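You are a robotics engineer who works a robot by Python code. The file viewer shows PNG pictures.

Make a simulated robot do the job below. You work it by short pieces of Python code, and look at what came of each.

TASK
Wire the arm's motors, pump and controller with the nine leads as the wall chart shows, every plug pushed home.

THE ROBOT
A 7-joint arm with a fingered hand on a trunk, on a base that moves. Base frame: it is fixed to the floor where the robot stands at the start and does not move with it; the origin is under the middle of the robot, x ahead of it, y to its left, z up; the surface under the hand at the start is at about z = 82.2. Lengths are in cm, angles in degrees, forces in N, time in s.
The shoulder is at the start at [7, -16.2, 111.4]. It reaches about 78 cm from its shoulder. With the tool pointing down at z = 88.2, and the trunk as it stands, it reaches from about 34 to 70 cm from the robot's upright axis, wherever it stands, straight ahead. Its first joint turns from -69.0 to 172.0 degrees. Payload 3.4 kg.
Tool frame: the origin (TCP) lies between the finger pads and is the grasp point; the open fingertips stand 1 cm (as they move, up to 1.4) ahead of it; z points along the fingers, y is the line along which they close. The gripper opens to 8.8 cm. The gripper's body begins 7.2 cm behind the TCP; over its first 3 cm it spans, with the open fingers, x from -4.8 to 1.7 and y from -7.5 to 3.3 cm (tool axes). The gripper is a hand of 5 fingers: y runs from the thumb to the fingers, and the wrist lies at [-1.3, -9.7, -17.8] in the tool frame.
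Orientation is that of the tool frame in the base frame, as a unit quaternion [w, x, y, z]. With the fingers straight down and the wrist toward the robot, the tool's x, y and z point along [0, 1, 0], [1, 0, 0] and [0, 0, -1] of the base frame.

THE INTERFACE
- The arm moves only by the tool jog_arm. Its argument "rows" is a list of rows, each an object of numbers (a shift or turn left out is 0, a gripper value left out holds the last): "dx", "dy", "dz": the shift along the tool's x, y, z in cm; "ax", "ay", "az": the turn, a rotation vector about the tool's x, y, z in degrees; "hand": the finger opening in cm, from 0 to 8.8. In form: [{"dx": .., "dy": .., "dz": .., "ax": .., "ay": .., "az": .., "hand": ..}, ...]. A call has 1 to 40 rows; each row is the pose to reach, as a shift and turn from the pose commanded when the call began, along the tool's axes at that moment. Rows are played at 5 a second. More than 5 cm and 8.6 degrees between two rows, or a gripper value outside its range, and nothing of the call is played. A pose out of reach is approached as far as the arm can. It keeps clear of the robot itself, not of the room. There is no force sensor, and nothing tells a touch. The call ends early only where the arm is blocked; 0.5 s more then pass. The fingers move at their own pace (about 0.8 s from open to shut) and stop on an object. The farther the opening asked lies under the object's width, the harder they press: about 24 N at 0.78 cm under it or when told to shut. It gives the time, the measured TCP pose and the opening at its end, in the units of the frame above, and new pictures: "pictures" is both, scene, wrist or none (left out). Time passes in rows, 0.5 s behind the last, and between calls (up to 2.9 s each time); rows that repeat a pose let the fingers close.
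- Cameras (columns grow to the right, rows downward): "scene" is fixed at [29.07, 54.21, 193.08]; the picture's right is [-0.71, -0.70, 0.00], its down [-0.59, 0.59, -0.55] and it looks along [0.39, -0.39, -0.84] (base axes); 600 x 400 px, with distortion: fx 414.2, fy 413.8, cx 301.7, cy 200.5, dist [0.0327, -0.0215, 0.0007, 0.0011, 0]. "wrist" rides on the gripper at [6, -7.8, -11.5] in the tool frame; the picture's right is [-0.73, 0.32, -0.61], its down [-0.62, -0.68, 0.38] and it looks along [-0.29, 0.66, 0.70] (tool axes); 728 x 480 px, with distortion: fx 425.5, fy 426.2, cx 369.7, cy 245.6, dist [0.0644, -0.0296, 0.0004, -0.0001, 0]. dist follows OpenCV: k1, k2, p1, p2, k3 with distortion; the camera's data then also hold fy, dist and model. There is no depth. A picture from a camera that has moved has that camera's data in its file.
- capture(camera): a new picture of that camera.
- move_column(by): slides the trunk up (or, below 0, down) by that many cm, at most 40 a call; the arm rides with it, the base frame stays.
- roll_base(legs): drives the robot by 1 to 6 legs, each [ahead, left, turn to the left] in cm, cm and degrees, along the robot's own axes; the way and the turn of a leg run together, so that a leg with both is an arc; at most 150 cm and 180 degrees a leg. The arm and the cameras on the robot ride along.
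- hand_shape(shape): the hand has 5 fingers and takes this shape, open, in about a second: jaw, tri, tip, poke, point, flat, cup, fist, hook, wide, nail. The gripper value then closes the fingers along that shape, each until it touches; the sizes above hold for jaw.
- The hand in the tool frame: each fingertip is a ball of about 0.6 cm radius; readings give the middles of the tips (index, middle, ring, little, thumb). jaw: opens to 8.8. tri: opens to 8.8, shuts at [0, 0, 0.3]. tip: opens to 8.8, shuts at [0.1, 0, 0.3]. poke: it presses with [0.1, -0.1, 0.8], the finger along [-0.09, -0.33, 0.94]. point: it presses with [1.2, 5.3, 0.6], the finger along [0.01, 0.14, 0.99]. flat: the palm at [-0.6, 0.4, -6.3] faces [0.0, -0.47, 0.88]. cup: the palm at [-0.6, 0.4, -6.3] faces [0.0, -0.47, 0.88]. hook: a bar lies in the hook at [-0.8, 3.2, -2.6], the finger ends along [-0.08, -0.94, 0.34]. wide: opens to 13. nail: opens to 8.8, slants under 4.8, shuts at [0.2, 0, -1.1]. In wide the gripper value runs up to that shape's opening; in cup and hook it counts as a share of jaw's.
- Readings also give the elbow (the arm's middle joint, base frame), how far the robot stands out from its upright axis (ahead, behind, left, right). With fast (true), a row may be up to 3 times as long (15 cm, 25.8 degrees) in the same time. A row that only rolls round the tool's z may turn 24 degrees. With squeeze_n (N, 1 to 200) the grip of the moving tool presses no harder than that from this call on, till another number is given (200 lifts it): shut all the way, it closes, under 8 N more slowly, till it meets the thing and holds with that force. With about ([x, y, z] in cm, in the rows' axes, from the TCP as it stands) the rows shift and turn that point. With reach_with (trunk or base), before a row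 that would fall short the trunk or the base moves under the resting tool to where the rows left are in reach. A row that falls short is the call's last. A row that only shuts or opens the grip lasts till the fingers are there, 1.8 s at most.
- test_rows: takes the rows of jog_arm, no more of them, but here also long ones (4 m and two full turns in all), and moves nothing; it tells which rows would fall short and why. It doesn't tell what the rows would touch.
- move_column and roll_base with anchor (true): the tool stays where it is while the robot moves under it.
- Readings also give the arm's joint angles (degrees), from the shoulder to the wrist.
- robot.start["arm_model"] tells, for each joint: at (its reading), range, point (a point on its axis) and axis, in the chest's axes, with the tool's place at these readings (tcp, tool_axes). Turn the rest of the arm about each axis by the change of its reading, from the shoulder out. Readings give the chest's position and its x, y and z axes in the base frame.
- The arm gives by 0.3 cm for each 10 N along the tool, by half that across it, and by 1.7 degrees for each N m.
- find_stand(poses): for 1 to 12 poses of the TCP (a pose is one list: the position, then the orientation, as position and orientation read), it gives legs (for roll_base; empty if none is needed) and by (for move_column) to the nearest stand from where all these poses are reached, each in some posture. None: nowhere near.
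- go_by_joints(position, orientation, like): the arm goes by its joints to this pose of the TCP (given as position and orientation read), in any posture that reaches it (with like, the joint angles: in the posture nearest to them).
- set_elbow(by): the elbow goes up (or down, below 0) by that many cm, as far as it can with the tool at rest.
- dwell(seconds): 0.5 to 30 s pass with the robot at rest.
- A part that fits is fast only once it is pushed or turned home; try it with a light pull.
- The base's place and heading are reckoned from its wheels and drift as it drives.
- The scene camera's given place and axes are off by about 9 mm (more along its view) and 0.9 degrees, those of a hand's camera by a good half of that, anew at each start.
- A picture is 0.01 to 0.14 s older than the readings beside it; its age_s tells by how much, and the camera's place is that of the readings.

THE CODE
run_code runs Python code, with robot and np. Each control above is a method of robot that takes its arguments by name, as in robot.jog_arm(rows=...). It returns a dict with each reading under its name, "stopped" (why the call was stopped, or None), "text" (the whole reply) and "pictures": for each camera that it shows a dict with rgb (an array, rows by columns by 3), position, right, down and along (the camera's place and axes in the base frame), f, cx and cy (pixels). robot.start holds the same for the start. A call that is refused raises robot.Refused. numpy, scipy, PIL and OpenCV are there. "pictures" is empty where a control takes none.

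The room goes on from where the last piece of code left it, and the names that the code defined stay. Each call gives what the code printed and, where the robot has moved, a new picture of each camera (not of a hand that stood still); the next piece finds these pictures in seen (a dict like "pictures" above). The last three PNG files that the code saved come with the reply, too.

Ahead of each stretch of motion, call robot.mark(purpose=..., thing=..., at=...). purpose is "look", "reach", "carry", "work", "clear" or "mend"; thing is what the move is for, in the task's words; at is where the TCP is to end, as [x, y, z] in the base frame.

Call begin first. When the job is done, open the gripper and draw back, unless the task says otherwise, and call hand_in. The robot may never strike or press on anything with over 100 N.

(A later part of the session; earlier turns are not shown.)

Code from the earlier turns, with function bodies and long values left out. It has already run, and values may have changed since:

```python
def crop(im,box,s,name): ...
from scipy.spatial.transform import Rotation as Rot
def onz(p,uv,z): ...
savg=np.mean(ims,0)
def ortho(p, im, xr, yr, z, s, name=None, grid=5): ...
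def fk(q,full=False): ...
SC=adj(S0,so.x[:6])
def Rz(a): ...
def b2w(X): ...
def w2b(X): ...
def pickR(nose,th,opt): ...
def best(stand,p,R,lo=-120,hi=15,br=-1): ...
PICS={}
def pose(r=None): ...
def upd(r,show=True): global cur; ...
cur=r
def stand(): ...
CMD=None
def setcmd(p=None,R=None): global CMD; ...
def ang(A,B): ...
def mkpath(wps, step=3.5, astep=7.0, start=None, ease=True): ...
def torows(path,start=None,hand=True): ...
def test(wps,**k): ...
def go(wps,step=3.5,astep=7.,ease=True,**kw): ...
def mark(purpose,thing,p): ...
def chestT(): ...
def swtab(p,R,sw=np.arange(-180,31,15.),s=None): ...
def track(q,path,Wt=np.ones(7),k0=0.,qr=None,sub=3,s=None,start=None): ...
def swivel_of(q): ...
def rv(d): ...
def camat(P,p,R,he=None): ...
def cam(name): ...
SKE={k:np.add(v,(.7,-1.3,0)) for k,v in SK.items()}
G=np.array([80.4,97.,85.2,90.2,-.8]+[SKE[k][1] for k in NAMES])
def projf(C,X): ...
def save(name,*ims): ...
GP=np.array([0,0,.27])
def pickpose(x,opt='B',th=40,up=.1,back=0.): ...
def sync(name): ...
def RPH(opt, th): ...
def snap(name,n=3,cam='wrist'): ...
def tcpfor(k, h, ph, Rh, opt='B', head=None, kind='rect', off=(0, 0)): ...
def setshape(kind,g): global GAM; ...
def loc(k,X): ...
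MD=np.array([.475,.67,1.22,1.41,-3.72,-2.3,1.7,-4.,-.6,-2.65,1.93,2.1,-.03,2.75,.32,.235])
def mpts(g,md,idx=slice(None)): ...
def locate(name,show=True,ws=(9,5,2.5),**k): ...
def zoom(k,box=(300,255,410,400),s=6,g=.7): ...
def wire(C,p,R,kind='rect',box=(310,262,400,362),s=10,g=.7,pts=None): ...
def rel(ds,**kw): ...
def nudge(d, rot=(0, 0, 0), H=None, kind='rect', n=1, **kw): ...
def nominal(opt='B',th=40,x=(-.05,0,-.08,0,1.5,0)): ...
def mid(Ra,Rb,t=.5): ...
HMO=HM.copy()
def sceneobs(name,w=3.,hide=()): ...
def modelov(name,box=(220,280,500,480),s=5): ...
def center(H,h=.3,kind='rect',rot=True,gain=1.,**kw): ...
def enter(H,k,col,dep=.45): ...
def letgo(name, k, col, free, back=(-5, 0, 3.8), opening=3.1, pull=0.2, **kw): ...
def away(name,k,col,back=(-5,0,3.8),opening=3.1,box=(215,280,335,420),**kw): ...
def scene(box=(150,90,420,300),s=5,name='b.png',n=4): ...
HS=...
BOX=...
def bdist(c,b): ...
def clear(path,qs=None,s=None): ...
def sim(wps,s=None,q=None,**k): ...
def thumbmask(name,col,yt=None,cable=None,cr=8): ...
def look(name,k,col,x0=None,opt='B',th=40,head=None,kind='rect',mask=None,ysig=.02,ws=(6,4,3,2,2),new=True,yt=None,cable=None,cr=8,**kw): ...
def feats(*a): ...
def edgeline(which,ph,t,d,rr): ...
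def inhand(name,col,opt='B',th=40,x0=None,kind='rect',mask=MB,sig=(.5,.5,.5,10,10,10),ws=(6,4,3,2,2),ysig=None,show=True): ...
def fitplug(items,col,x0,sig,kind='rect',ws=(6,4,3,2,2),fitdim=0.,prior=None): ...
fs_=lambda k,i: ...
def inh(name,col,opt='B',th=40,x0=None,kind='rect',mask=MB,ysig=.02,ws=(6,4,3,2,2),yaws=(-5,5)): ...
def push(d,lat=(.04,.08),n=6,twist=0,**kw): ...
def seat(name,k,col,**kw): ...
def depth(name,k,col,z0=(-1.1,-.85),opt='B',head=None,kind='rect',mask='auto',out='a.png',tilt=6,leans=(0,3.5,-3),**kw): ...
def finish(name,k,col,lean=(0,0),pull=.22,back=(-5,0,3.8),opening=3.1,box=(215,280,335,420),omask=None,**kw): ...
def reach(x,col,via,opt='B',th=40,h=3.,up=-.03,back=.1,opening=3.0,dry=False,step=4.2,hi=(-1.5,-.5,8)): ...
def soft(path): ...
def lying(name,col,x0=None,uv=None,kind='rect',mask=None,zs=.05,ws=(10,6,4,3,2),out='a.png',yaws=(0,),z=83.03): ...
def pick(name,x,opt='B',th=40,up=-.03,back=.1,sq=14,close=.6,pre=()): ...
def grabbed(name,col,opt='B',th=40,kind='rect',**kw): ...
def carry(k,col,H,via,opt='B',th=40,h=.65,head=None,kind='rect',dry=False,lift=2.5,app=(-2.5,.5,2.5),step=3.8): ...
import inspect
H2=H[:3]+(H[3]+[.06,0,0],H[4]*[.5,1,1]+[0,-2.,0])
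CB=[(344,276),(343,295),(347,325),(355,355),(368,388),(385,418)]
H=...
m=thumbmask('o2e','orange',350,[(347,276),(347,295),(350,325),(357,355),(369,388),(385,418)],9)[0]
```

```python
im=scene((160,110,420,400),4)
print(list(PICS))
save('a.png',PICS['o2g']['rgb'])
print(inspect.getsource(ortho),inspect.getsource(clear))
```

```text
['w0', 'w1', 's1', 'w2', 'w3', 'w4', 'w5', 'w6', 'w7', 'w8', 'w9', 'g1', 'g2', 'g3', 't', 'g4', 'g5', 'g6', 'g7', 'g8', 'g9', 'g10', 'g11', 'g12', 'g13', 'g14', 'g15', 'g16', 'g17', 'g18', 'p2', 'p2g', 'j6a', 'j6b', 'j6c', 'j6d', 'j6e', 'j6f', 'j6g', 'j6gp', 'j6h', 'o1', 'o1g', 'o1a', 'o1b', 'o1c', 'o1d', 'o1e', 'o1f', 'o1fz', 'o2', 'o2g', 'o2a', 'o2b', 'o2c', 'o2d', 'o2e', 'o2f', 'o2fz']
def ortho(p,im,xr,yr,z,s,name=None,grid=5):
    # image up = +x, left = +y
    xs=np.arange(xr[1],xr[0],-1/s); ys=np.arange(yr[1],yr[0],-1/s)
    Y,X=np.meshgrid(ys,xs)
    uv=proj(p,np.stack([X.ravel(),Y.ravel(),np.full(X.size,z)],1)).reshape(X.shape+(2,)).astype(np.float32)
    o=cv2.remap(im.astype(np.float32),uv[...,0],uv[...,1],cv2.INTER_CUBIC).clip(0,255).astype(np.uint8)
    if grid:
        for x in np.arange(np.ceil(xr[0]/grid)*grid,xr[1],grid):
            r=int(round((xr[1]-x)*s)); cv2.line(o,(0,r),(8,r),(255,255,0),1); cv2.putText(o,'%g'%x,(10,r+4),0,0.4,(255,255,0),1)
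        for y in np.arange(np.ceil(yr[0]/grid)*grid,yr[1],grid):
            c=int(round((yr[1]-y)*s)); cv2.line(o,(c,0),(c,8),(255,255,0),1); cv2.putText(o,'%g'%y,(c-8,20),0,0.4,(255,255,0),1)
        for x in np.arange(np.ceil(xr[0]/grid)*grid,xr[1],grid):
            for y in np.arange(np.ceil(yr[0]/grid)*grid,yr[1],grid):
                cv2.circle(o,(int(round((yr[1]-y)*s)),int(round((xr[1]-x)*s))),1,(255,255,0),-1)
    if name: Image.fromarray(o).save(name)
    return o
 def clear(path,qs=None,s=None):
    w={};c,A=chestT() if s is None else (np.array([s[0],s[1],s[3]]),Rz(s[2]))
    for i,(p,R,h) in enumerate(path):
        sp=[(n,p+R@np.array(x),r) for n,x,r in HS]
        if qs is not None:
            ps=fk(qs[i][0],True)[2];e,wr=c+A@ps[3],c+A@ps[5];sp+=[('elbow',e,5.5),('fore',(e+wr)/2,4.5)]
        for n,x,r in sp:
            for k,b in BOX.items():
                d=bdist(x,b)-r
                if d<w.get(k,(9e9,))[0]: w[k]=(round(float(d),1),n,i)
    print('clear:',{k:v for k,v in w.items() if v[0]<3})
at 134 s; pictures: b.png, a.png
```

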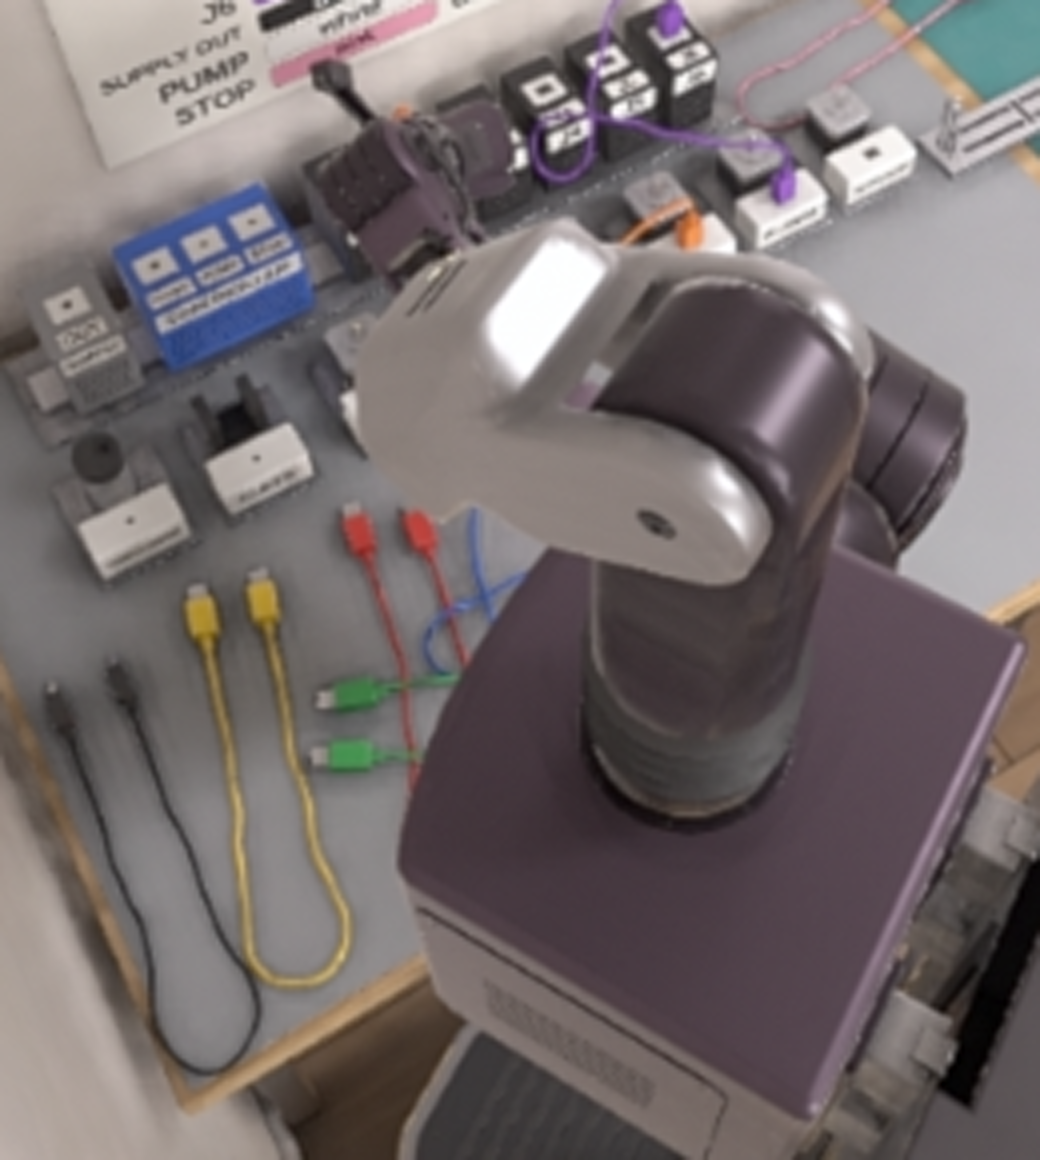

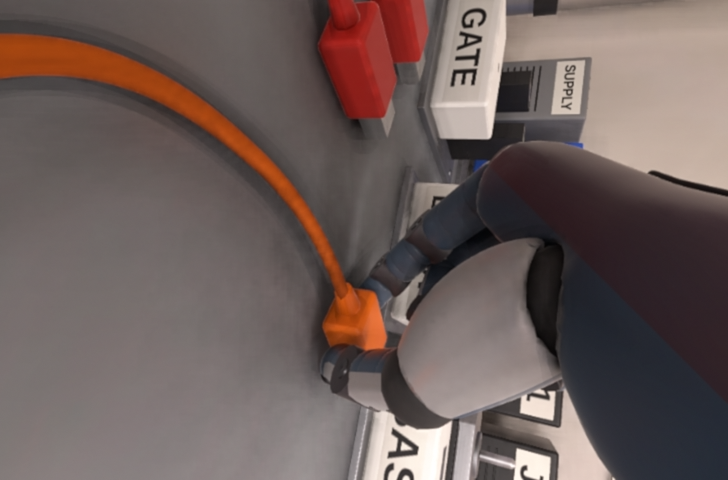

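```python
SCb=dict(SC);SCb['position']=w2b(SC['position'])
for k in('right','down','along'): SCb[k]=w2b(SC[k])
a=ortho(SCb,savg,(40,84),(5,75),82.6,14);b=ortho(SCb,im,(40,84),(5,75),82.6,14)
save('a.png',np.concatenate([a,b],0))
```

```text
at 134 s; pictures: a.png
```

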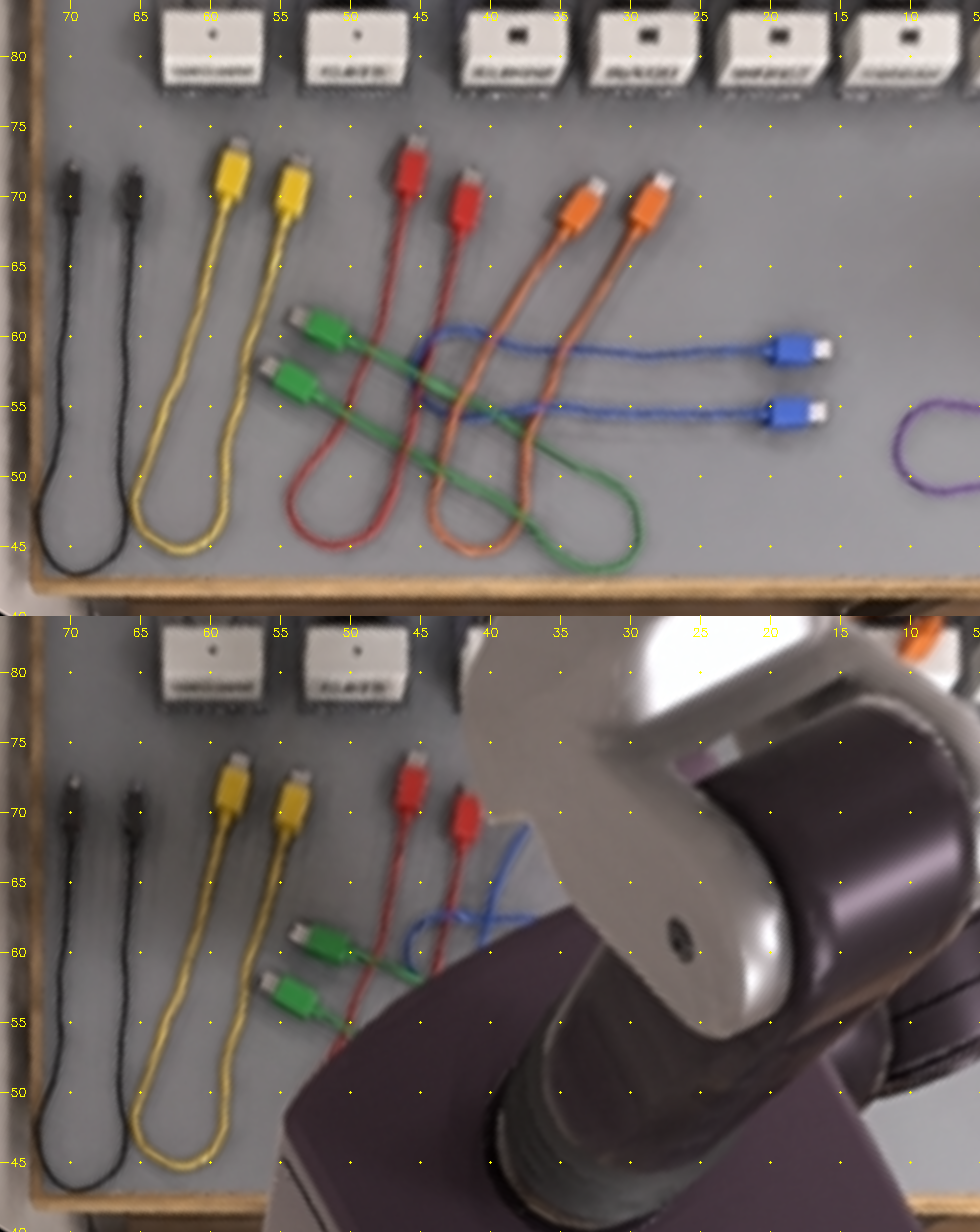

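```python
sync('o2fz')
xb=np.array([59.6,17.3,83.03,-90])
p,R=pickpose(xb,'B',40,-.03,.1);R1=CMD[1];print(ang(R1,R),p)
wp=[((82,28,101),mid(R1,R,.25)),((70,32,100),mid(R1,R,.7)),((62,30,96),pickR(-70,30,'B'))]
o=sim(wp+[(p+[0,2,6],R),(p,R)],step=4.2,astep=7.5)
for a in o[::3]: print(a[0].round(),round(a[1],2))
print(robot.test_rows(rows=torows(mkpath(wp+[(p+[0,2,6],R),(p,R)],4.2,7.5),hand=False))['text'])
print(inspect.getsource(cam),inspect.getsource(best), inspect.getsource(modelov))
```

```text
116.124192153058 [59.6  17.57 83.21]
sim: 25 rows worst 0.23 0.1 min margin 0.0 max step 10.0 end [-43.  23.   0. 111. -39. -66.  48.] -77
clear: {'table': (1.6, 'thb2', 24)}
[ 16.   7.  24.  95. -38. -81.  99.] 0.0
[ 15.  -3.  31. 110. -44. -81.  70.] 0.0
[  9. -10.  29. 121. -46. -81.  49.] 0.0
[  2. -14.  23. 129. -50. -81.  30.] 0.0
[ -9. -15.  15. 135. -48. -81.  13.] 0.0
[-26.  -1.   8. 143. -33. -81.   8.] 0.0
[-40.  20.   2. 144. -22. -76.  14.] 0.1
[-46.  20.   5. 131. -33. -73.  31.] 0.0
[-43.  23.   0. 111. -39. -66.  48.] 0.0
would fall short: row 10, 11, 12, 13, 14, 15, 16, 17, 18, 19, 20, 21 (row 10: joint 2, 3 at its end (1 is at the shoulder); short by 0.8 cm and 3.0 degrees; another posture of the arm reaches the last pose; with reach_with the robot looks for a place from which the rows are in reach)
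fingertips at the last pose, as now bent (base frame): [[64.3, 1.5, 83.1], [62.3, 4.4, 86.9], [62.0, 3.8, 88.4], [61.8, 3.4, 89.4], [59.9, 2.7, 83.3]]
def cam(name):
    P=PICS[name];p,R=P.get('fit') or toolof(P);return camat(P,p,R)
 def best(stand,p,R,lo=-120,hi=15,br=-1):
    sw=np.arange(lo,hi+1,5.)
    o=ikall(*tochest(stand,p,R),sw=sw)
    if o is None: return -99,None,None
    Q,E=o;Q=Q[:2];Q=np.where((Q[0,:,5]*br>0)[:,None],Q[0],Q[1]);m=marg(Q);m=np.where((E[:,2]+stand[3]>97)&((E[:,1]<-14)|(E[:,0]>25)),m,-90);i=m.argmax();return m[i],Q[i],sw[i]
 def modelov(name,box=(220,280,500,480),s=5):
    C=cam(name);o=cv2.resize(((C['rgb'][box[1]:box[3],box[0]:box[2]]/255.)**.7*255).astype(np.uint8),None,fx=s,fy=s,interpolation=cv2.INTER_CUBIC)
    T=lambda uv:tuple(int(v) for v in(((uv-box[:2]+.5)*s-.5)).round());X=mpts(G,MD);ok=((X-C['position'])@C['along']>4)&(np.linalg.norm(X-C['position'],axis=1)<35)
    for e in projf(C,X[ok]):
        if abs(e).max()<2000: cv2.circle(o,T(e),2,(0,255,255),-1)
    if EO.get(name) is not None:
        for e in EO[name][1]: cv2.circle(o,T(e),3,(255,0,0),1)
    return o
at 134 s; pictures: scene, wrist
```

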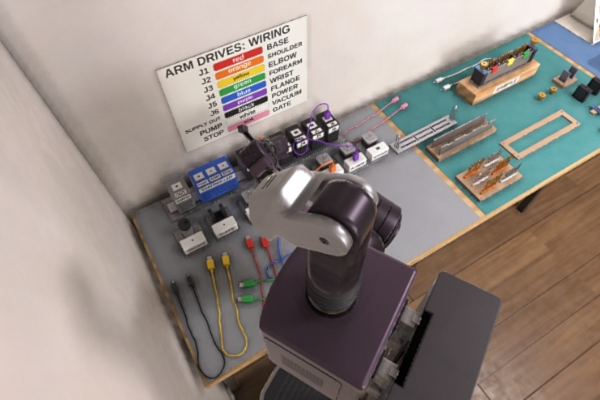

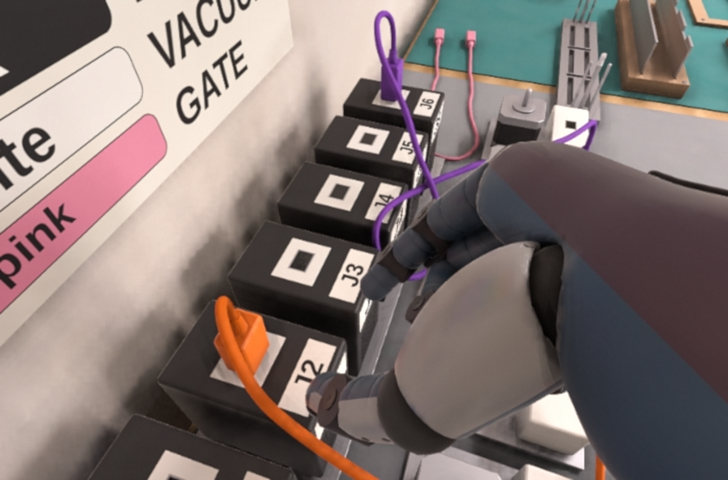

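```python
print([j['range'] for j in robot.start['arm_model']['joints']] if 'joints' in robot.start['arm_model'] else robot.start['arm_model'])
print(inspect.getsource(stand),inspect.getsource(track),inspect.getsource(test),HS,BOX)
print(stand(),best(stand(),p,R))
```

```text
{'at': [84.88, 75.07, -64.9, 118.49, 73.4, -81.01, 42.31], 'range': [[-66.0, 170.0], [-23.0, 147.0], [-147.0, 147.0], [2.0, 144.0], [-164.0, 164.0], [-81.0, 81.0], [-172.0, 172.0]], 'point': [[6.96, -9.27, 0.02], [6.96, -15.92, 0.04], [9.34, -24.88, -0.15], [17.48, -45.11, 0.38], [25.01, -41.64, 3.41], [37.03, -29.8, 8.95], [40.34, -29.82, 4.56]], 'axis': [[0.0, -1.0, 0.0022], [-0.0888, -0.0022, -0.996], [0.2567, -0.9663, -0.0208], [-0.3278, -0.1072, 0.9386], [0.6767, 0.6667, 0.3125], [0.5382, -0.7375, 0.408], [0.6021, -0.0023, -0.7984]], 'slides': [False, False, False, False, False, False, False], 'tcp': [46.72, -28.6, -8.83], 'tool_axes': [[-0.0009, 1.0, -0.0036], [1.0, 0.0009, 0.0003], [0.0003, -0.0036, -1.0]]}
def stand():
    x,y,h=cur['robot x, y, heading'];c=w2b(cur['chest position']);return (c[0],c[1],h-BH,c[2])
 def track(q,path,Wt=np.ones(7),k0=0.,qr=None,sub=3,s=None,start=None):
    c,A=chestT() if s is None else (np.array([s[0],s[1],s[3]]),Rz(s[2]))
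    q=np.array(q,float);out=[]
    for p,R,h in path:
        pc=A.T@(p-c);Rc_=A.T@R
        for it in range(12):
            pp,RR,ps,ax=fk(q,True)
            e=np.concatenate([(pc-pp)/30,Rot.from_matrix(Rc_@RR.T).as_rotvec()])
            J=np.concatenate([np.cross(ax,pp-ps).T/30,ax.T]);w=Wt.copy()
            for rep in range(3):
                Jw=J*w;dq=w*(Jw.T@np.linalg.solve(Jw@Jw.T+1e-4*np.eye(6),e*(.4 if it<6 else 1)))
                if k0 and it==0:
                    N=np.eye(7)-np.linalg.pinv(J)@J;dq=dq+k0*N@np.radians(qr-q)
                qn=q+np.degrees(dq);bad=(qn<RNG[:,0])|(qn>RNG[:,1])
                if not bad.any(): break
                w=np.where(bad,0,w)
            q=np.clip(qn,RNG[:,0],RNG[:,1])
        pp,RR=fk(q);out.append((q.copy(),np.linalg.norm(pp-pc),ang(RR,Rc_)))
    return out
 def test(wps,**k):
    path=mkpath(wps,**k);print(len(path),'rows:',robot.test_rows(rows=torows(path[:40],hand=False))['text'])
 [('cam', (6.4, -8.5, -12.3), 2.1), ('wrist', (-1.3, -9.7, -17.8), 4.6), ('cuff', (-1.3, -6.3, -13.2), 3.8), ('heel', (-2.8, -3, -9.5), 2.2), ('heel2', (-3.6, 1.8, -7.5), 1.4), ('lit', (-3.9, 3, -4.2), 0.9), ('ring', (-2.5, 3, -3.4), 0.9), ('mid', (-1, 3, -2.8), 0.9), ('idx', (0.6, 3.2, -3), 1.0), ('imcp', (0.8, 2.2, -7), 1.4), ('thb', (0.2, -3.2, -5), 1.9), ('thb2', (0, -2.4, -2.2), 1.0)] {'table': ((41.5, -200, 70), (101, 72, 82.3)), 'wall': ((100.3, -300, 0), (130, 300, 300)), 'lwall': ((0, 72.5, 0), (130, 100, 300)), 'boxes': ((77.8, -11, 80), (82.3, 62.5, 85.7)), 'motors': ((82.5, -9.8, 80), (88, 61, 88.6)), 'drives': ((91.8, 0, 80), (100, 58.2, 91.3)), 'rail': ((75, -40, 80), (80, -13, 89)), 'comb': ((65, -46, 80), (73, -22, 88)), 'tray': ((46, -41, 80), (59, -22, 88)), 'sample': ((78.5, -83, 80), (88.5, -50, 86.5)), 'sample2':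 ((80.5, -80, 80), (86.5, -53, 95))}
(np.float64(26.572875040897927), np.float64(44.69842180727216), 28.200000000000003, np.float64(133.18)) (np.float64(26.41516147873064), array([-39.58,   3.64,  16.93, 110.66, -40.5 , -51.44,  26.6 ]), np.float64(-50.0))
at 134 s; pictures: none, as the robot has not moved
```

```python
def vis(p,R,P):
    C=camat(PICS['o2fz'],p,R);P=np.array(P,float).reshape(-1,3);d=(P-C['position'])@C['along'];x=(P-C['position'])@C['right']/d;y=(P-C['position'])@C['down']/d
    uv=projf(C,P);ok=(d>1)&(abs(x)<1)&(abs(y)<.7)&(uv[:,0]>2)&(uv[:,0]<725)&(uv[:,1]>2)&(uv[:,1]<477);q=uv.round().astype(int)
    return ok&~HMO[q[:,1].clip(0,479),q[:,0].clip(0,727)]
def vismap(p,R,us=np.arange(84,42,-3),vs=np.arange(60,-5,-2)):
    return [''.join('#' if o else '.' for o in vis(p,R,[(u,v,83) for v in vs])) for u in us]
def vshow(poses):
    M=[vismap(*a) for a in poses];print('v 60..-4')
    for i,u in enumerate(np.arange(84,42,-3)): print(u,'  '.join(m[i] for m in M))
xb=np.array([59.6,17.3,83.03,-90]);p,R=pickpose(xb,'B',40,-.03,.1);R1=CMD[1]
ps=[(np.array(a,float),mid(R1,R,f)) for a,f in (((78,30,100),.3),((72,30,98),.5),((68,30,96),.7),((66,28,94),.85))]
vshow(ps);print([best(stand(),*a) for a in ps])
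```

```text
v 60..-4
84 .............#########...........  .............###############.....  ...........#################.....  ..............##############.....
81 ...............####..............  .............##########..........  ............###############......  .............##############......
78 ................##...............  .............#########...........  ............###########..........  ............############.........
75 ..................#..............  .............########............  ............###########..........  ...........############..........
72 .................................  ...............#####.............  .............#########...........  ............############.........
69 .................................  ...................##............  .............#########...........  .............##########..........
66 .................................  .................................  ..............########...........  ..............##########.........
63 .................................  .................................  .................................  ...............########..........
60 .................................  .................................  .................................  .................................
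57 .................................  .................................  .................................  .................................
54 .................................  .................................  .................................  .................................
51 .................................  .................................  .................................  .................................
48 .................................  .................................  .................................  .................................
45 .................................  .................................  .................................  .................................
[(np.float64(-7.084844868147826), array([  3.12,  -3.25,  19.95, 121.24, -44.5 , -88.08,  64.67]), np.float64(5.0)), (np.float64(-7.285937671315082), array([ -9.13,  -2.21,  13.47, 128.67, -44.17, -88.29,  49.61]), np.float64(0.0)), (np.float64(-3.5396855599007893), array([-17.14,  -2.93,   9.42, 130.76, -45.43, -84.54,  33.01]), np.float64(0.0)), (np.float64(1.319732237601471), array([-23.09,  -1.11,   9.67, 129.91, -42.8 , -79.68,  21.09]), np.float64(-5.0))]
at 134 s; pictures: none, as the robot has not moved
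```

```python
for Rd,pd in ((pickR(-90,15,'B'),(66,28,95)),(pickR(-105,15,'B'),(66,28,95)),(pickR(-105,25,'B'),(65,26,94))):
    wp=[((84,26,100),mid(R1,Rd,.3)),((74,27,99),mid(R1,Rd,.7)),(pd,Rd)]
    o=sim(wp+[(p+[0,1,4],R),(p,R)],step=4.2,astep=7.5)
    print(robot.test_rows(rows=torows(mkpath(wp+[(p+[0,1,4],R),(p,R)],4.2,7.5),hand=False))['text'].split('\n')[0],best(stand(),np.array(pd,float),Rd))
    vshow([(np.array(pd,float),Rd)])
```

```text
sim: 21 rows worst 0.0 0.0 min margin 0.0 max step 11.0 end [-38.  -1.  21. 111. -40. -48.  21.] -44
clear: {'table': (1.6, 'thb2', 20)}
would fall short: row 13, 14, 16, 17, 18, 19, 20, 21 (row 13: the arm would meet the robot's body; short by 1.7 cm and 6.0 degrees; another posture of the arm reaches the last pose; with reach_with the robot looks for a place from which the rows are in reach) (np.float64(2.1459877575635744), array([-21.58,  -5.25,  29.52, 137.56,  -6.49, -78.85,  -5.  ]), np.float64(-10.0))
v 60..-4
84 ..........###########............
81 ..........###########............
78 .........############............
75 .........##########..............
72 .........###########.............
69 ..........##########.............
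66 ............###########..........
63 .............#######.............
60 ...............#.................
57 .................................
54 .................................
51 .................................
48 .................................
45 .................................
sim: 20 rows worst 0.0 0.0 min margin 0.0 max step 10.0 end [-38.  -1.  22. 111. -40. -47.  20.] -43
clear: {'table': (1.6, 'thb2', 19)}
would fall short: row 10, 11, 12, 13, 14, 15, 16, 17, 18, 19, 20 (row 10: the arm would meet the robot's body; short by 1.6 cm and 6.0 degrees; another posture of the arm reaches the last pose; with reach_with the robot looks for a place from which the rows are in reach) (np.float64(-4.051348840208078), array([-18.5 ,  -5.08,  24.61, 136.11, -20.03, -85.05,  10.11]), np.float64(-5.0))
v 60..-4
84 ............############.........
81 ...........############..........
78 ..........#############..........
75 ..........############...........
72 ...........#########.............
69 ............#########............
66 .............########............
63 .............############........
60 ..............#..................
57 .................................
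54 .................................
51 .................................
48 .................................
45 .................................
sim: 19 rows worst 0.0 0.0 min margin 0.0 max step 10.0 end [-40.   4.  17. 111. -41. -52.  27.] -51
clear: {'table': (1.6, 'thb2', 18)}
every row is in reach (np.float64(-2.3528543275179743), array([-20.31,  -4.89,  21.46, 133.06, -29.89, -83.35,   9.38]), np.float64(-5.0))
v 60..-4
84 ...............############......
81 ..............############.......
78 .............############........
75 ............#############........
72 ............##########...........
69 .............##########..........
66 ..............#########..........
63 ...............########..........
60 ................######...........
57 .................................
54 .................................
51 .................................
48 .................................
45 .................................
at 134 s; pictures: scene, wrist
```

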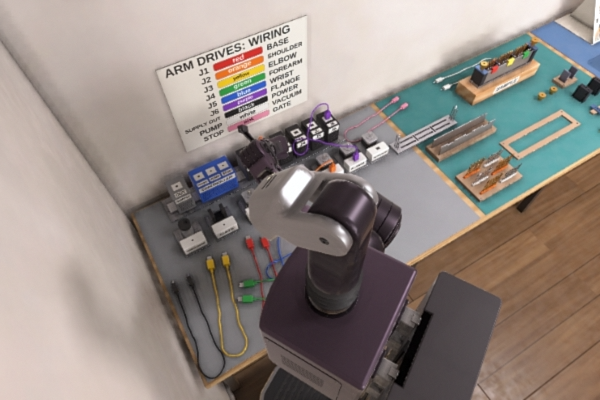

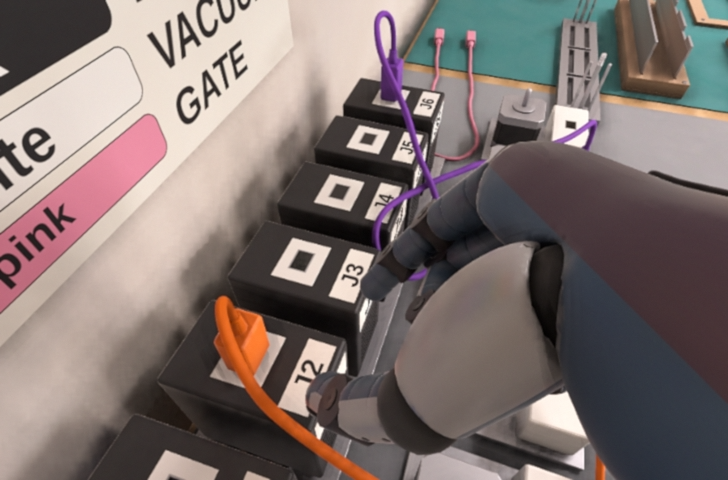

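```python
Rd=pickR(-105,25,'B');wp=[((84,26,100),mid(R1,Rd,.3)),((74,27,99),mid(R1,Rd,.7)),((65,26,94),Rd,3.0)]
t=robot.test_rows(rows=torows(mkpath(wp,4.2,7.5),hand=False))['text'].split('\n')[0];print(t)
if t.startswith('every'):
    mark('reach','blue lead plug',p);go(wp,4.2,7.5);snap('b0');locate('b0')
    C=cam('b0');save('a.png',ortho(C,C['rgb'],(52,88),(-5,45),82.8,16))
```

```text
every row is in reach
t 139.4 p [65.03 25.88 94.21] w 3.05 q [78.2, -23.8, 142.0, 133.4, 14.1, -47.2, -125.8] stop None
  err [ 0.03 -0.12  0.21] [-0.32  0.02 -0.15]
  b0 136 med 0.12 [ 0.16  0.09  0.07  0.11 -0.09 -0.01] +- [0.03 0.02 0.03]
at 139 s; pictures: scene, wrist, a.png
```

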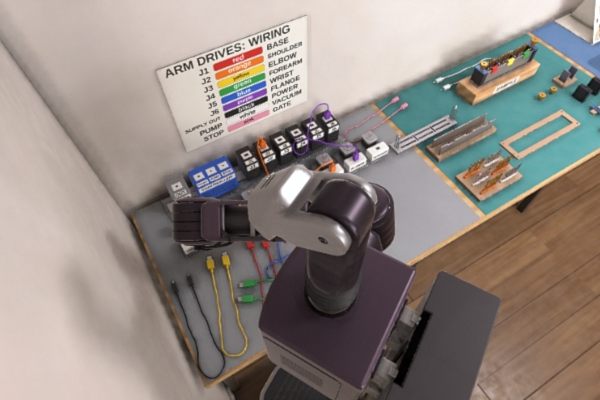

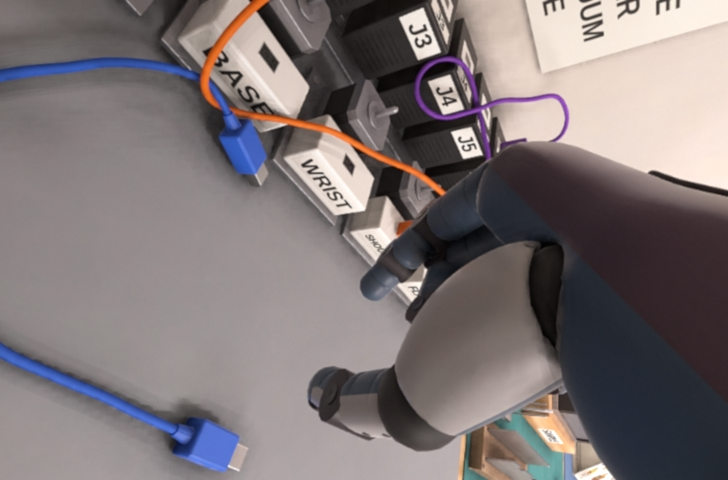

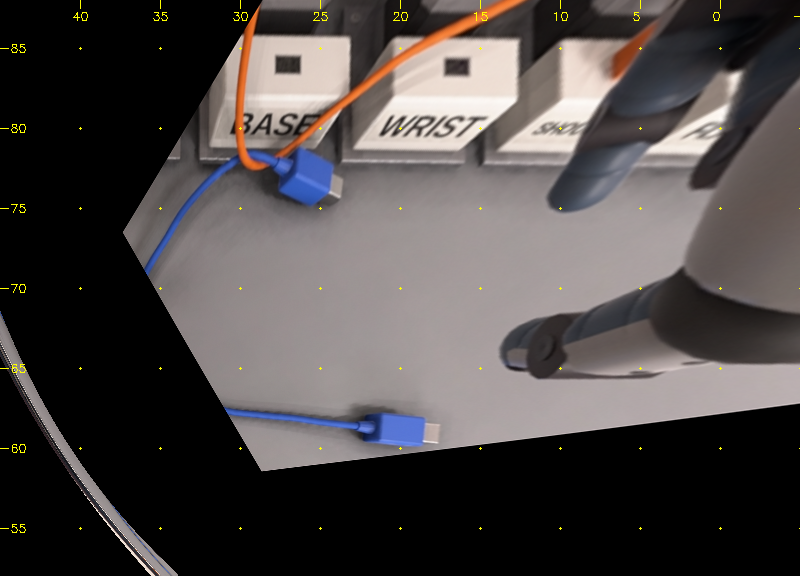

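```python
print(w2b(cur['elbow']) if 'elbow' in cur else cur.keys(),swivel_of(np.array(cur['joint angles'])),stand())
xb1=lying('b0','blue',-90,uv=(210,445),yaws=(-15,0,15),out=None)
C=cam('b0');setshape('rect',0)
f6=lambda x:(np.array(x[:3]),Rz(x[3])@rv([0,x[4],0])@rv([x[5],0,0]))
c=[]
for z in(83.3,84,84.7):
  for yw in(-130,-110):
    for ro in(-20,0,20):
        try:
            x,sh,qq,pts,sd=fitplug([(C,f6,None)],'blue',np.r_[onz(C,(243,147),z),yw,20,ro],[2,2,2,20,20,20],'rect',ws=(8,5,3,2));c.append((qq[0]/(1+qq[1]),x,qq,pts,sd))
        except Exception as e: pass
c.sort(key=lambda a:-a[0])
for a in c[:6]: print(a[1],a[2],a[4])
xb2=c[0][1];save('a.png',wire(C,*f6(xb2),box=(190,80,300,200),s=8,pts=c[0][3][0]))
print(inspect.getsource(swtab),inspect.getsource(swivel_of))
```

```text
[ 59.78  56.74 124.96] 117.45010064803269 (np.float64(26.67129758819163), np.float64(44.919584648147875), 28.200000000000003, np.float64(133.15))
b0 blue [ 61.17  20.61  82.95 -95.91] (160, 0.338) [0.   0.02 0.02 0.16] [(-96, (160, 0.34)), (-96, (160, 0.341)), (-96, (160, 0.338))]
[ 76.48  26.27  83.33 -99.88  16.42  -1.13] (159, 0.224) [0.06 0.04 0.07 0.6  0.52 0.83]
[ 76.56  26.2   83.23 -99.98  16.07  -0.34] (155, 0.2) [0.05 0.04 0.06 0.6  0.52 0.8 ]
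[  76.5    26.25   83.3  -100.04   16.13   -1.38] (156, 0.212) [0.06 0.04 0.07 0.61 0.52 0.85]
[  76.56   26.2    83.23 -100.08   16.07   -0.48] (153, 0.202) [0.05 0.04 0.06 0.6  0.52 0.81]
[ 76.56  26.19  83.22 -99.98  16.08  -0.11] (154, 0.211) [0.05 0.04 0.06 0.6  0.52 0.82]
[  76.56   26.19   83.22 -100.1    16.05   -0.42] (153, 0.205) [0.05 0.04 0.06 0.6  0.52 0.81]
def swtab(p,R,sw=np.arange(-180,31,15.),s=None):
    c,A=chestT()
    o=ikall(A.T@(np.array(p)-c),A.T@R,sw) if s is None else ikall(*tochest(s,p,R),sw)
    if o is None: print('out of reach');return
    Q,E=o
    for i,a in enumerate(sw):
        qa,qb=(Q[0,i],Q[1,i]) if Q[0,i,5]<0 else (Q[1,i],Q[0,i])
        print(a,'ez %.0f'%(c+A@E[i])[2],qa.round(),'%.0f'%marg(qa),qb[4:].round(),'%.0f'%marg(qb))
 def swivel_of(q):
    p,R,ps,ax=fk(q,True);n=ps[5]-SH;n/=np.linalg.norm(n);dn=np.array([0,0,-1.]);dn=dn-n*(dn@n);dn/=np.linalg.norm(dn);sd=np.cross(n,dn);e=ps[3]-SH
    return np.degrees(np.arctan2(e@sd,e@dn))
at 139 s; pictures: a.png
```

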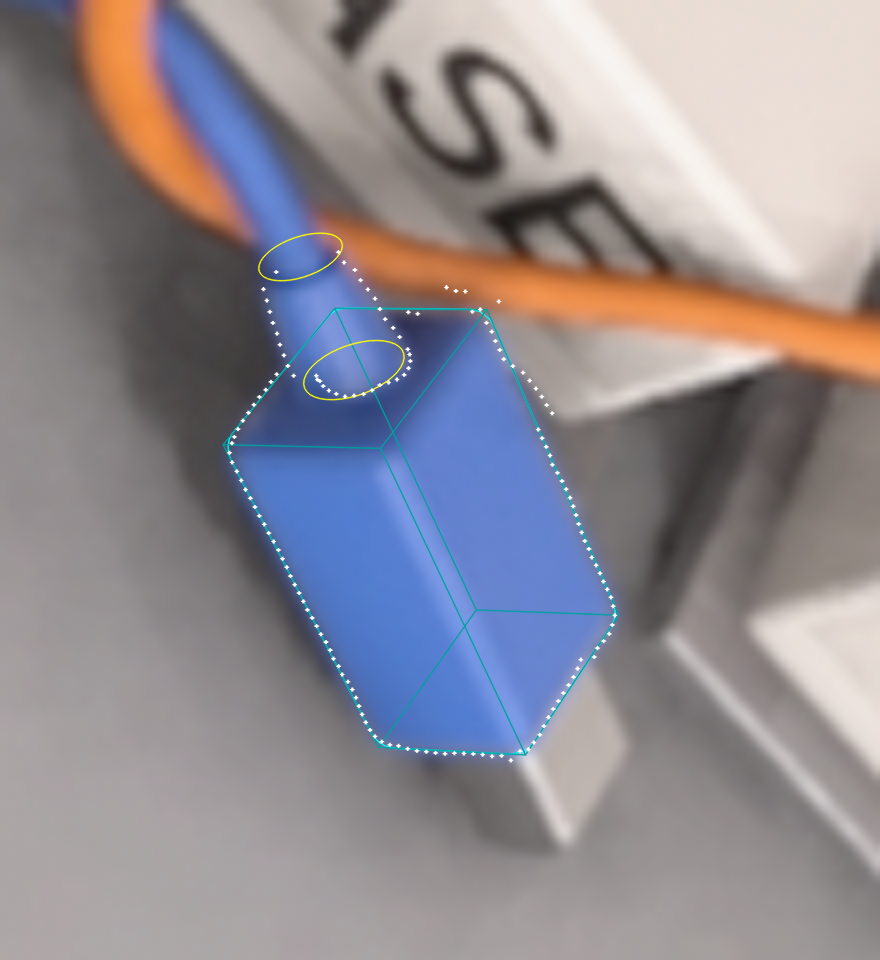

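```python
print(G,MD if not isinstance(MD,np.ndarray) else MD.shape)
print('now');swtab(*CMD,sw=np.arange(-60,181,15.))
pp,Rp=pickpose([74,23,83,-100],'B',40);print('pick');swtab(pp,Rp,sw=np.arange(-90,181,15.))
ps,Rs=tcpfor('WRIST',.5,GP,RPH('B',40));print('WRIST');swtab(ps,Rs,sw=np.arange(-90,181,15.))
```

```text
[80.48 96.28 85.66 91.25 -0.89 58.48 48.48 37.47 28.48 19.48 10.49  1.49 -7.5  55.49 48.48 44.48 40.48 32.48 26.48 20.48 14.48  8.49  2.49] (16,)
now
-60.0 ez 111 [ -27.   40.   -7.  133.  -12. -103.   58.] -22 [ 168.  103. -122.] -22
-45.0 ez 108 [-27.  28.   2. 133. -18. -99.  44.] -18 [ 162.   99. -136.] -18
-30.0 ez 105 [-26.  15.   9. 133. -24. -94.  30.] -13 [ 156.   94. -150.] -13
-15.0 ez 104 [-23.   3.  17. 133. -28. -88.  17.] -7 [ 152.   88. -163.] -7
0.0 ez 103 [-19.  -9.  25. 133. -30. -81.   4.] 0 [ 150.   81. -176.] -4
15.0 ez 104 [-12. -20.  35. 133. -31. -73.  -8.] 3 [149.  73. 172.] 0
30.0 ez 105 [ -3. -30.  47. 133. -30. -66. -22.] -7 [150.  66. 158.] -7
45.0 ez 108 [  9. -37.  62. 133. -27. -59. -36.] -14 [153.  59. 144.] -14
60.0 ez 111 [ 25. -41.  80. 133. -22. -53. -52.] -18 [158.  53. 128.] -18
75.0 ez 114 [ 42. -42.  99. 133. -14. -48. -70.] -19 [166.  48. 110.] -19
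90.0 ez 118 [ 57. -38. 117. 133.  -4. -46. -90.] -15 [176.  46.  90.] -15
105.0 ez 122 [  70.  -30.  132.  133.    6.  -46. -110.] -7 [-174.   46.   70.] -10
120.0 ez 125 [  79.  -21.  144.  133.   16.  -49. -129.] 2 [-164.   49.   51.] -0
135.0 ez 129 [  86.  -10.  154.  133.   23.  -54. -147.] -7 [-157.   54.   33.] -7
150.0 ez 131 [  91.    2.  162.  133.   28.  -60. -163.] -15 [-152.   60.   17.] -15
165.0 ez 132 [  94.   14.  170.  133.   30.  -67. -177.] -23 [-150.   67.    3.] -23
180.0 ez 133 [ 95.  27. 178. 133.  31. -75. 170.] -31 [-149.   75.  -10.] -31
pick
-90.0 ez 113 [ 10.  52. -55.  92.  -1. -89.  75.] -8 [ 179.   89. -105.] -15
-75.0 ez 110 [ -1.  45. -35.  92. -11. -88.  64.] -7 [ 169.   88. -116.] -7
-60.0 ez 108 [ -7.  36. -20.  92. -20. -85.  53.] -4 [ 160.   85. -127.] -4
-45.0 ez 105 [ -9.  27.  -7.  92. -28. -80.  42.] 1 [ 152.   80. -138.] 1
-30.0 ez 104 [-10.  17.   4.  92. -35. -74.  32.] 7 [ 145.   74. -148.] 7
-15.0 ez 103 [ -8.   7.  15.  92. -42. -67.  23.] 14 [ 138.   67. -157.] 14
0.0 ez 102 [ -5.  -2.  26.  92. -47. -59.  13.] 21 [ 133.   59. -167.] 5
15.0 ez 103 [  1. -11.  38.  92. -51. -50.   4.] 12 [ 129.   50. -176.] -4
30.0 ez 104 [  8. -18.  51.  92. -54. -41.  -6.] 5 [126.  41. 174.] -2
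45.0 ez 105 [ 17. -23.  65.  92. -55. -32. -17.] 0 [125.  32. 163.] 0
60.0 ez 108 [ 27. -26.  81.  92. -50. -22. -32.] -3 [130.  22. 148.] -3
75.0 ez 110 [ 38. -26.  97.  92. -34. -14. -60.] -3 [146.  14. 120.] -3
90.0 ez 113 [  49.  -23.  113.   92.    7.  -11. -111.] -0 [-173.   11.   69.] -9
105.0 ez 116 [  58.  -18.  127.   92.   41.  -16. -156.] 5 [-139.   16.   24.] 5
120.0 ez 118 [  65.  -12.  141.   92.   52.  -25. -179.] -7 [-128.   25.    1.] 6
135.0 ez 121 [ 71.  -3. 153.  92.  55. -34. 168.] -6 [-125.   34.  -12.] -6
150.0 ez 122 [ 75.   6. 164.  92.  54. -44. 157.] -17 [-126.   44.  -23.] -17
165.0 ez 123 [ 76.  16. 175.  92.  50. -53. 147.] -28 [-130.   53.  -33.] -28
180.0 ez 124 [  76.   26. -174.   92.   46.  -61.  138.] -27 [-134.   61.  -42.] -27
WRIST
-90.0 ez 114 [  -8.   54.  -32.   96.  -14.  -83. -177.] -5 [166.  83.   3.] -2
-75.0 ez 111 [-14.  45. -16.  96. -22. -79. 171.] 1 [158.  79.  -9.] 2
-60.0 ez 108 [-16.  35.  -4.  96. -28. -74. 160.] 7 [152.  74. -20.] 7
-45.0 ez 106 [-16.  25.   7.  96. -34. -68. 150.] 13 [146.  68. -30.] 13
-30.0 ez 104 [-14.  15.  17.  96. -39. -61. 139.] 20 [141.  61. -41.] 20
-15.0 ez 103 [-10.   5.  28.  96. -42. -53. 128.] 28 [138.  53. -52.] 26
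0.0 ez 102 [ -4.  -3.  39.  96. -44. -45. 117.] 20 [136.  45. -63.] 20
15.0 ez 103 [  3. -11.  50.  96. -43. -37. 104.] 12 [137.  37. -76.] 12
30.0 ez 104 [ 12. -16.  63.  96. -38. -29.  87.] 7 [142.  29. -93.] 7
45.0 ez 106 [ 22. -20.  78.  96. -27. -23.  64.] 3 [ 153.   23. -116.] 3
60.0 ez 108 [ 33. -21.  92.  96.  -6. -19.  32.] 2 [ 174.   19. -148.] -10
75.0 ez 111 [ 43. -19. 107.  96.  18. -21.  -3.] 4 [-162.   21.  177.] -5
90.0 ez 114 [ 53. -15. 121.  96.  34. -26. -30.] 8 [-146.   26.  150.] 8
105.0 ez 117 [ 61.  -9. 133.  96.  41. -33. -49.] 14 [-139.   33.  131.] 14
120.0 ez 119 [ 68.  -1. 145.  96.  44. -42. -63.] 2 [-136.   42.  117.] 2
135.0 ez 122 [ 73.   8. 156.  96.  43. -50. -76.] -9 [-137.   50.  104.] -9
150.0 ez 124 [ 77.  18. 166.  96.  40. -58. -87.] -19 [-140.   58.   93.] -19
165.0 ez 125 [ 78.  28. 176.  96.  36. -65. -97.] -29 [-144.   65.   83.] -29
180.0 ez 125 [  78.   38. -173.   96.   31.  -72. -108.] -26 [-149.   72.   72.] -26
at 139 s; pictures: none, as the robot has not moved
```

```python
print(MD);X=mpts(G,MD);k=np.linalg.norm(X[:,:2]-SKE['BASE'][:2],axis=1)<5.2
Xb=X[k]-SKE['BASE'];print(Xb.min(0),Xb.max(0))
C=cam('b0')
for nm,uv,z in(('plate corner BASE',(260.5,132),82.5),('plate corner WRIST',(273.5,159),82.4),('plate BASE left',(163,37),82.4),('box top corner',(290,114),85.66),('orange low',(208,100),82.9)): print(nm,onz(C,uv,z))
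crop(C['rgb'],(130,0,390,240),4,'a.png')
print(cur['fingertips'])
```

```text
[ 0.46  0.66  1.24  1.42 -3.71 -2.25  1.72 -4.06 -0.51 -2.55  1.92  2.11  0.17  2.68  0.31  0.22]
[-0.46 -1.34  0.  ] [4.62 2.06 0.17]
plate corner BASE [79.07 25.11 82.5 ]
plate corner WRIST [78.37 23.32 82.4 ]
plate BASE left [78.61 32.4  82.4 ]
box top corner [78.89 25.83 85.66]
orange low [77.38 29.13 82.9 ]
[[-0.03, 2.2, 0.48], [-0.69, -0.45, -4.0], [-2.06, -0.65, -4.73], [-3.05, -0.73, -5.25], [0.07, -2.2, 0.23]]
at 139 s; pictures: a.png
```

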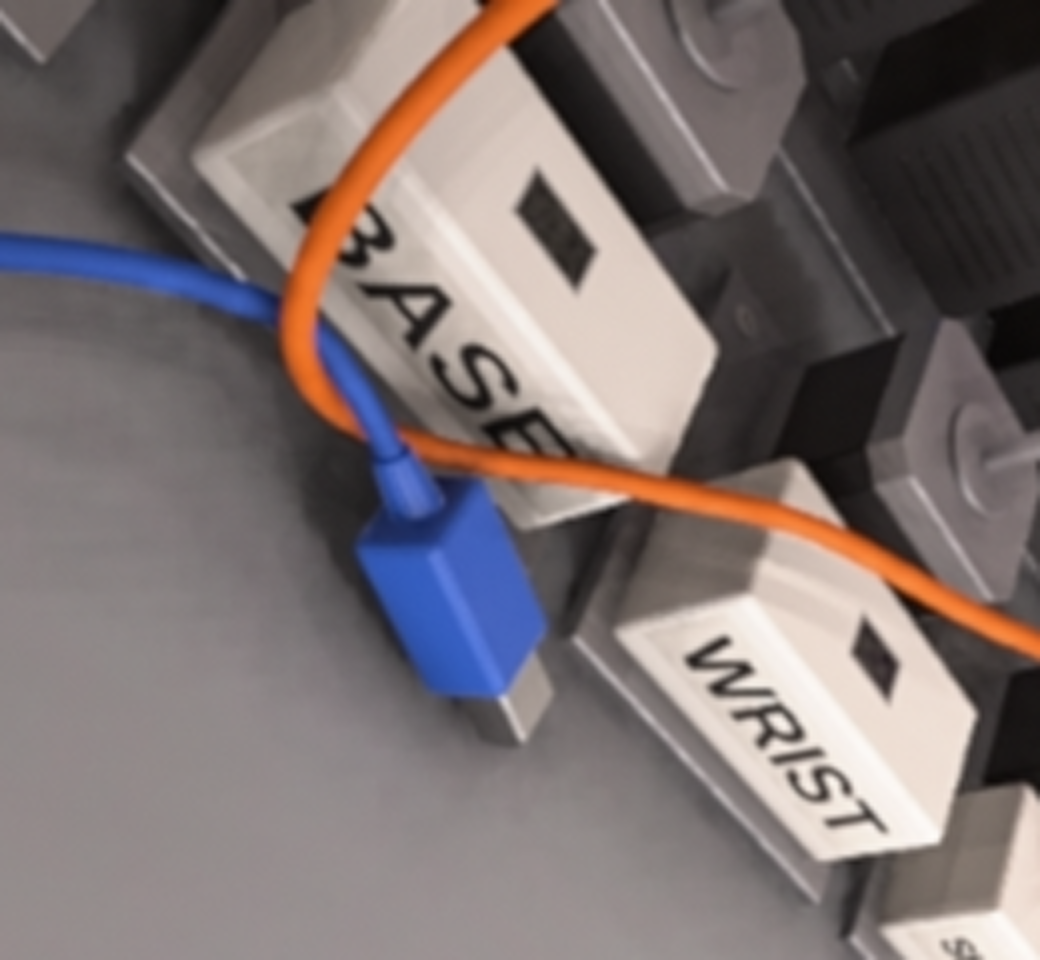

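```python
def jsim(qa,qb,n=12):
    c,A=chestT()
    for t in np.linspace(0,1,n+1):
        q=np.array(qa)*(1-t)+np.array(qb)*t;pp,RR,ps,ax=fk(q,True);print('%.2f'%t,'tcp',(c+A@pp).round(1),'z',(A@RR)[:,2].round(2),'wrist',(c+A@ps[5]).round(),'elb',(c+A@ps[3]).round())
Rh=pickR(-105,30,'B');ph=np.array([74.,25.5,89.5]);m,qh,sw=best(stand(),ph,Rh);print(m,qh,sw);jsim(cur['joint angles'],qh)
swtab(ph,Rh,sw=np.arange(-45,136,15.))
print(robot.test_rows(rows=torows(mkpath([(ph,Rh)],4.2,7.5),hand=False))['text'].split('\n')[0]);o=sim([(ph,Rh)])
```

```text
9.357510891860471 [ -2.61  -5.36  28.56 108.35 -37.45 -71.64   4.89] 5.0
0.00 tcp [65.1 26.2 94.2] z [-0.11 -0.41 -0.9 ] wrist [ 57.  35. 111.] elb [ 60.  57. 125.]
0.08 tcp [67.3 22.7 94.9] z [-0.05 -0.42 -0.91] wrist [ 59.  32. 111.] elb [ 60.  56. 122.]
0.17 tcp [69.5 19.8 95.9] z [ 0.   -0.42 -0.91] wrist [ 60.  29. 111.] elb [ 59.  54. 119.]
0.25 tcp [71.6 17.5 97.1] z [ 0.05 -0.42 -0.91] wrist [ 61.  27. 112.] elb [ 59.  53. 116.]
0.33 tcp [73.6 16.  98.2] z [ 0.08 -0.41 -0.91] wrist [ 63.  25. 113.] elb [ 58.  51. 114.]
0.42 tcp [75.4 15.4 99.1] z [ 0.1  -0.41 -0.91] wrist [ 64.  24. 113.] elb [ 56.  49. 111.]
0.50 tcp [77.  15.5 99.6] z [ 0.1  -0.4  -0.91] wrist [ 66.  24. 114.] elb [ 55.  48. 109.]
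0.58 tcp [78.2 16.3 99.4] z [ 0.08 -0.4  -0.91] wrist [ 67.  25. 114.] elb [ 53.  46. 107.]
0.67 tcp [78.9 17.7 98.6] z [ 0.05 -0.4  -0.92] wrist [ 68.  26. 114.] elb [ 51.  44. 106.]
0.75 tcp [78.9 19.4 97.2] z [ 0.01 -0.41 -0.91] wrist [ 69.  28. 113.] elb [ 48.  42. 104.]
0.83 tcp [78.2 21.4 95.1] z [-0.04 -0.42 -0.91] wrist [ 69.  30. 111.] elb [ 46.  40. 103.]
0.92 tcp [76.6 23.5 92.5] z [-0.09 -0.45 -0.89] wrist [ 68.  33. 108.] elb [ 43.  38. 103.]
1.00 tcp [74.  25.5 89.5] z [-0.13 -0.48 -0.87] wrist [ 67.  36. 106.] elb [ 41.  36. 102.]
-45.0 ez 106 [-11.  31.  -4. 108. -17. -92.  43.] -11 [ 163.   92. -137.] -11
-30.0 ez 104 [-10.  19.   6. 108. -24. -87.  31.] -6 [ 156.   87. -149.] -6
-15.0 ez 103 [ -8.   8.  16. 108. -31. -81.  19.] -0 [ 149.   81. -161.] -0
0.0 ez 102 [ -4.  -2.  25. 108. -36. -74.   8.] 7 [ 144.   74. -172.] 0
15.0 ez 103 [  1. -12.  36. 108. -40. -66.  -2.] 11 [140.  66. 178.] -6
30.0 ez 104 [  9. -20.  48. 108. -42. -58. -14.] 3 [138.  58. 166.] 3
45.0 ez 106 [ 19. -26.  62. 108. -42. -49. -26.] -3 [138.  49. 154.] -3
60.0 ez 109 [ 31. -30.  78. 108. -40. -40. -39.] -7 [140.  40. 141.] -7
75.0 ez 113 [ 44. -31.  94. 108. -33. -32. -57.] -8 [147.  32. 123.] -8
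90.0 ez 117 [ 57. -29. 111. 108. -20. -26. -81.] -6 [160.  26.  99.] -6
105.0 ez 121 [  68.  -23.  125.  108.   -0.  -24. -111.] -0 [180.  24.  69.] -16
120.0 ez 124 [  77.  -16.  138.  108.   20.  -26. -141.] 7 [-160.   26.   39.] 4
135.0 ez 127 [  83.   -7.  150.  108.   33.  -32. -165.] -3 [-147.   32.   15.] -3
every row is in reach
sim: 4 rows worst 0.0 0.0 min margin 0.0 max step 7.0 end [  68.  -23.  127.  108.    1.  -24. -113.] 106
clear: {}
at 139 s; pictures: scene, wrist
```

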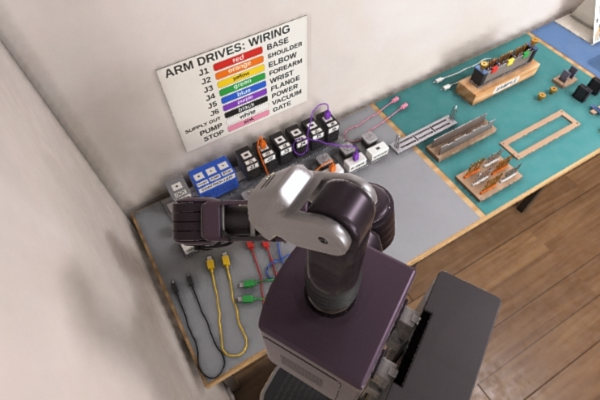

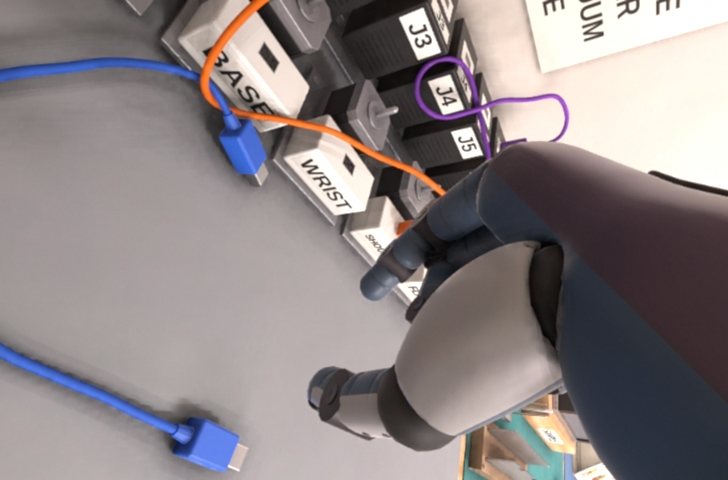

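```python
def byjoints(p,R,like):
    Rw=np.stack([b2w(R[:,i]) for i in range(3)],1);q=Rot.from_matrix(Rw).as_quat()
    r=upd(robot.go_by_joints(position=[float(v) for v in b2w(np.array(p,float))],orientation=[float(v) for v in np.r_[q[3],q[:3]]],like=[float(v) for v in like]),True);setcmd(np.array(p,float),R);print('  err',pose()[0]-CMD[0],ang(pose()[1],R));return r
print(b2w(pose()[0]),cur['position'] if 'position' in cur else cur.keys())
Rh=pickR(-105,25,'B');ph=np.array([74.3,25.3,88.8]);m,qh,sw=best(stand(),ph,Rh);print(m,qh,sw)
mark('reach','blue lead plug',(74.5,25.6,84.3));r=byjoints(ph,Rh,qh);snap('b1');locate('b1')
C=cam('b1');x,sh,qq,pts,sd=fitplug([(C,f6,HMO),(cam('b0'),f6,None)],'blue',xb2,[2,2,2,20,20,20],'rect',ws=(8,5,3,2));print(x,qq,sd);xb2=x
save('a.png',wire(C,*f6(xb2),box=(120,120,420,440),s=3,pts=pts[0]))
```

```text
[69.41  9.02 94.21] [69.41, 9.02, 94.21]
11.519716553663883 [ -2.47  -5.61  32.   108.38 -31.42 -69.48   3.53] 5.0
t 142.7 p [74.28 25.16 88.83] w 3.04 q [-5.3, -0.4, 26.2, 108.6, -29.8, -73.2, 10.1] stop None
  err [-0.02 -0.14  0.03] 0.10930087124760358
  b1 78 med 0.09 [ 0.08 -0.05  0.04 -0.05  0.06 -0.12] +- [0.02 0.01 0.02]
[ 76.42  26.29  83.38 -98.16  17.43   0.06] (311, 0.313) [0.01 0.01 0.01 0.23 0.23 0.44]
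at 143 s; pictures: scene, wrist, a.png
```

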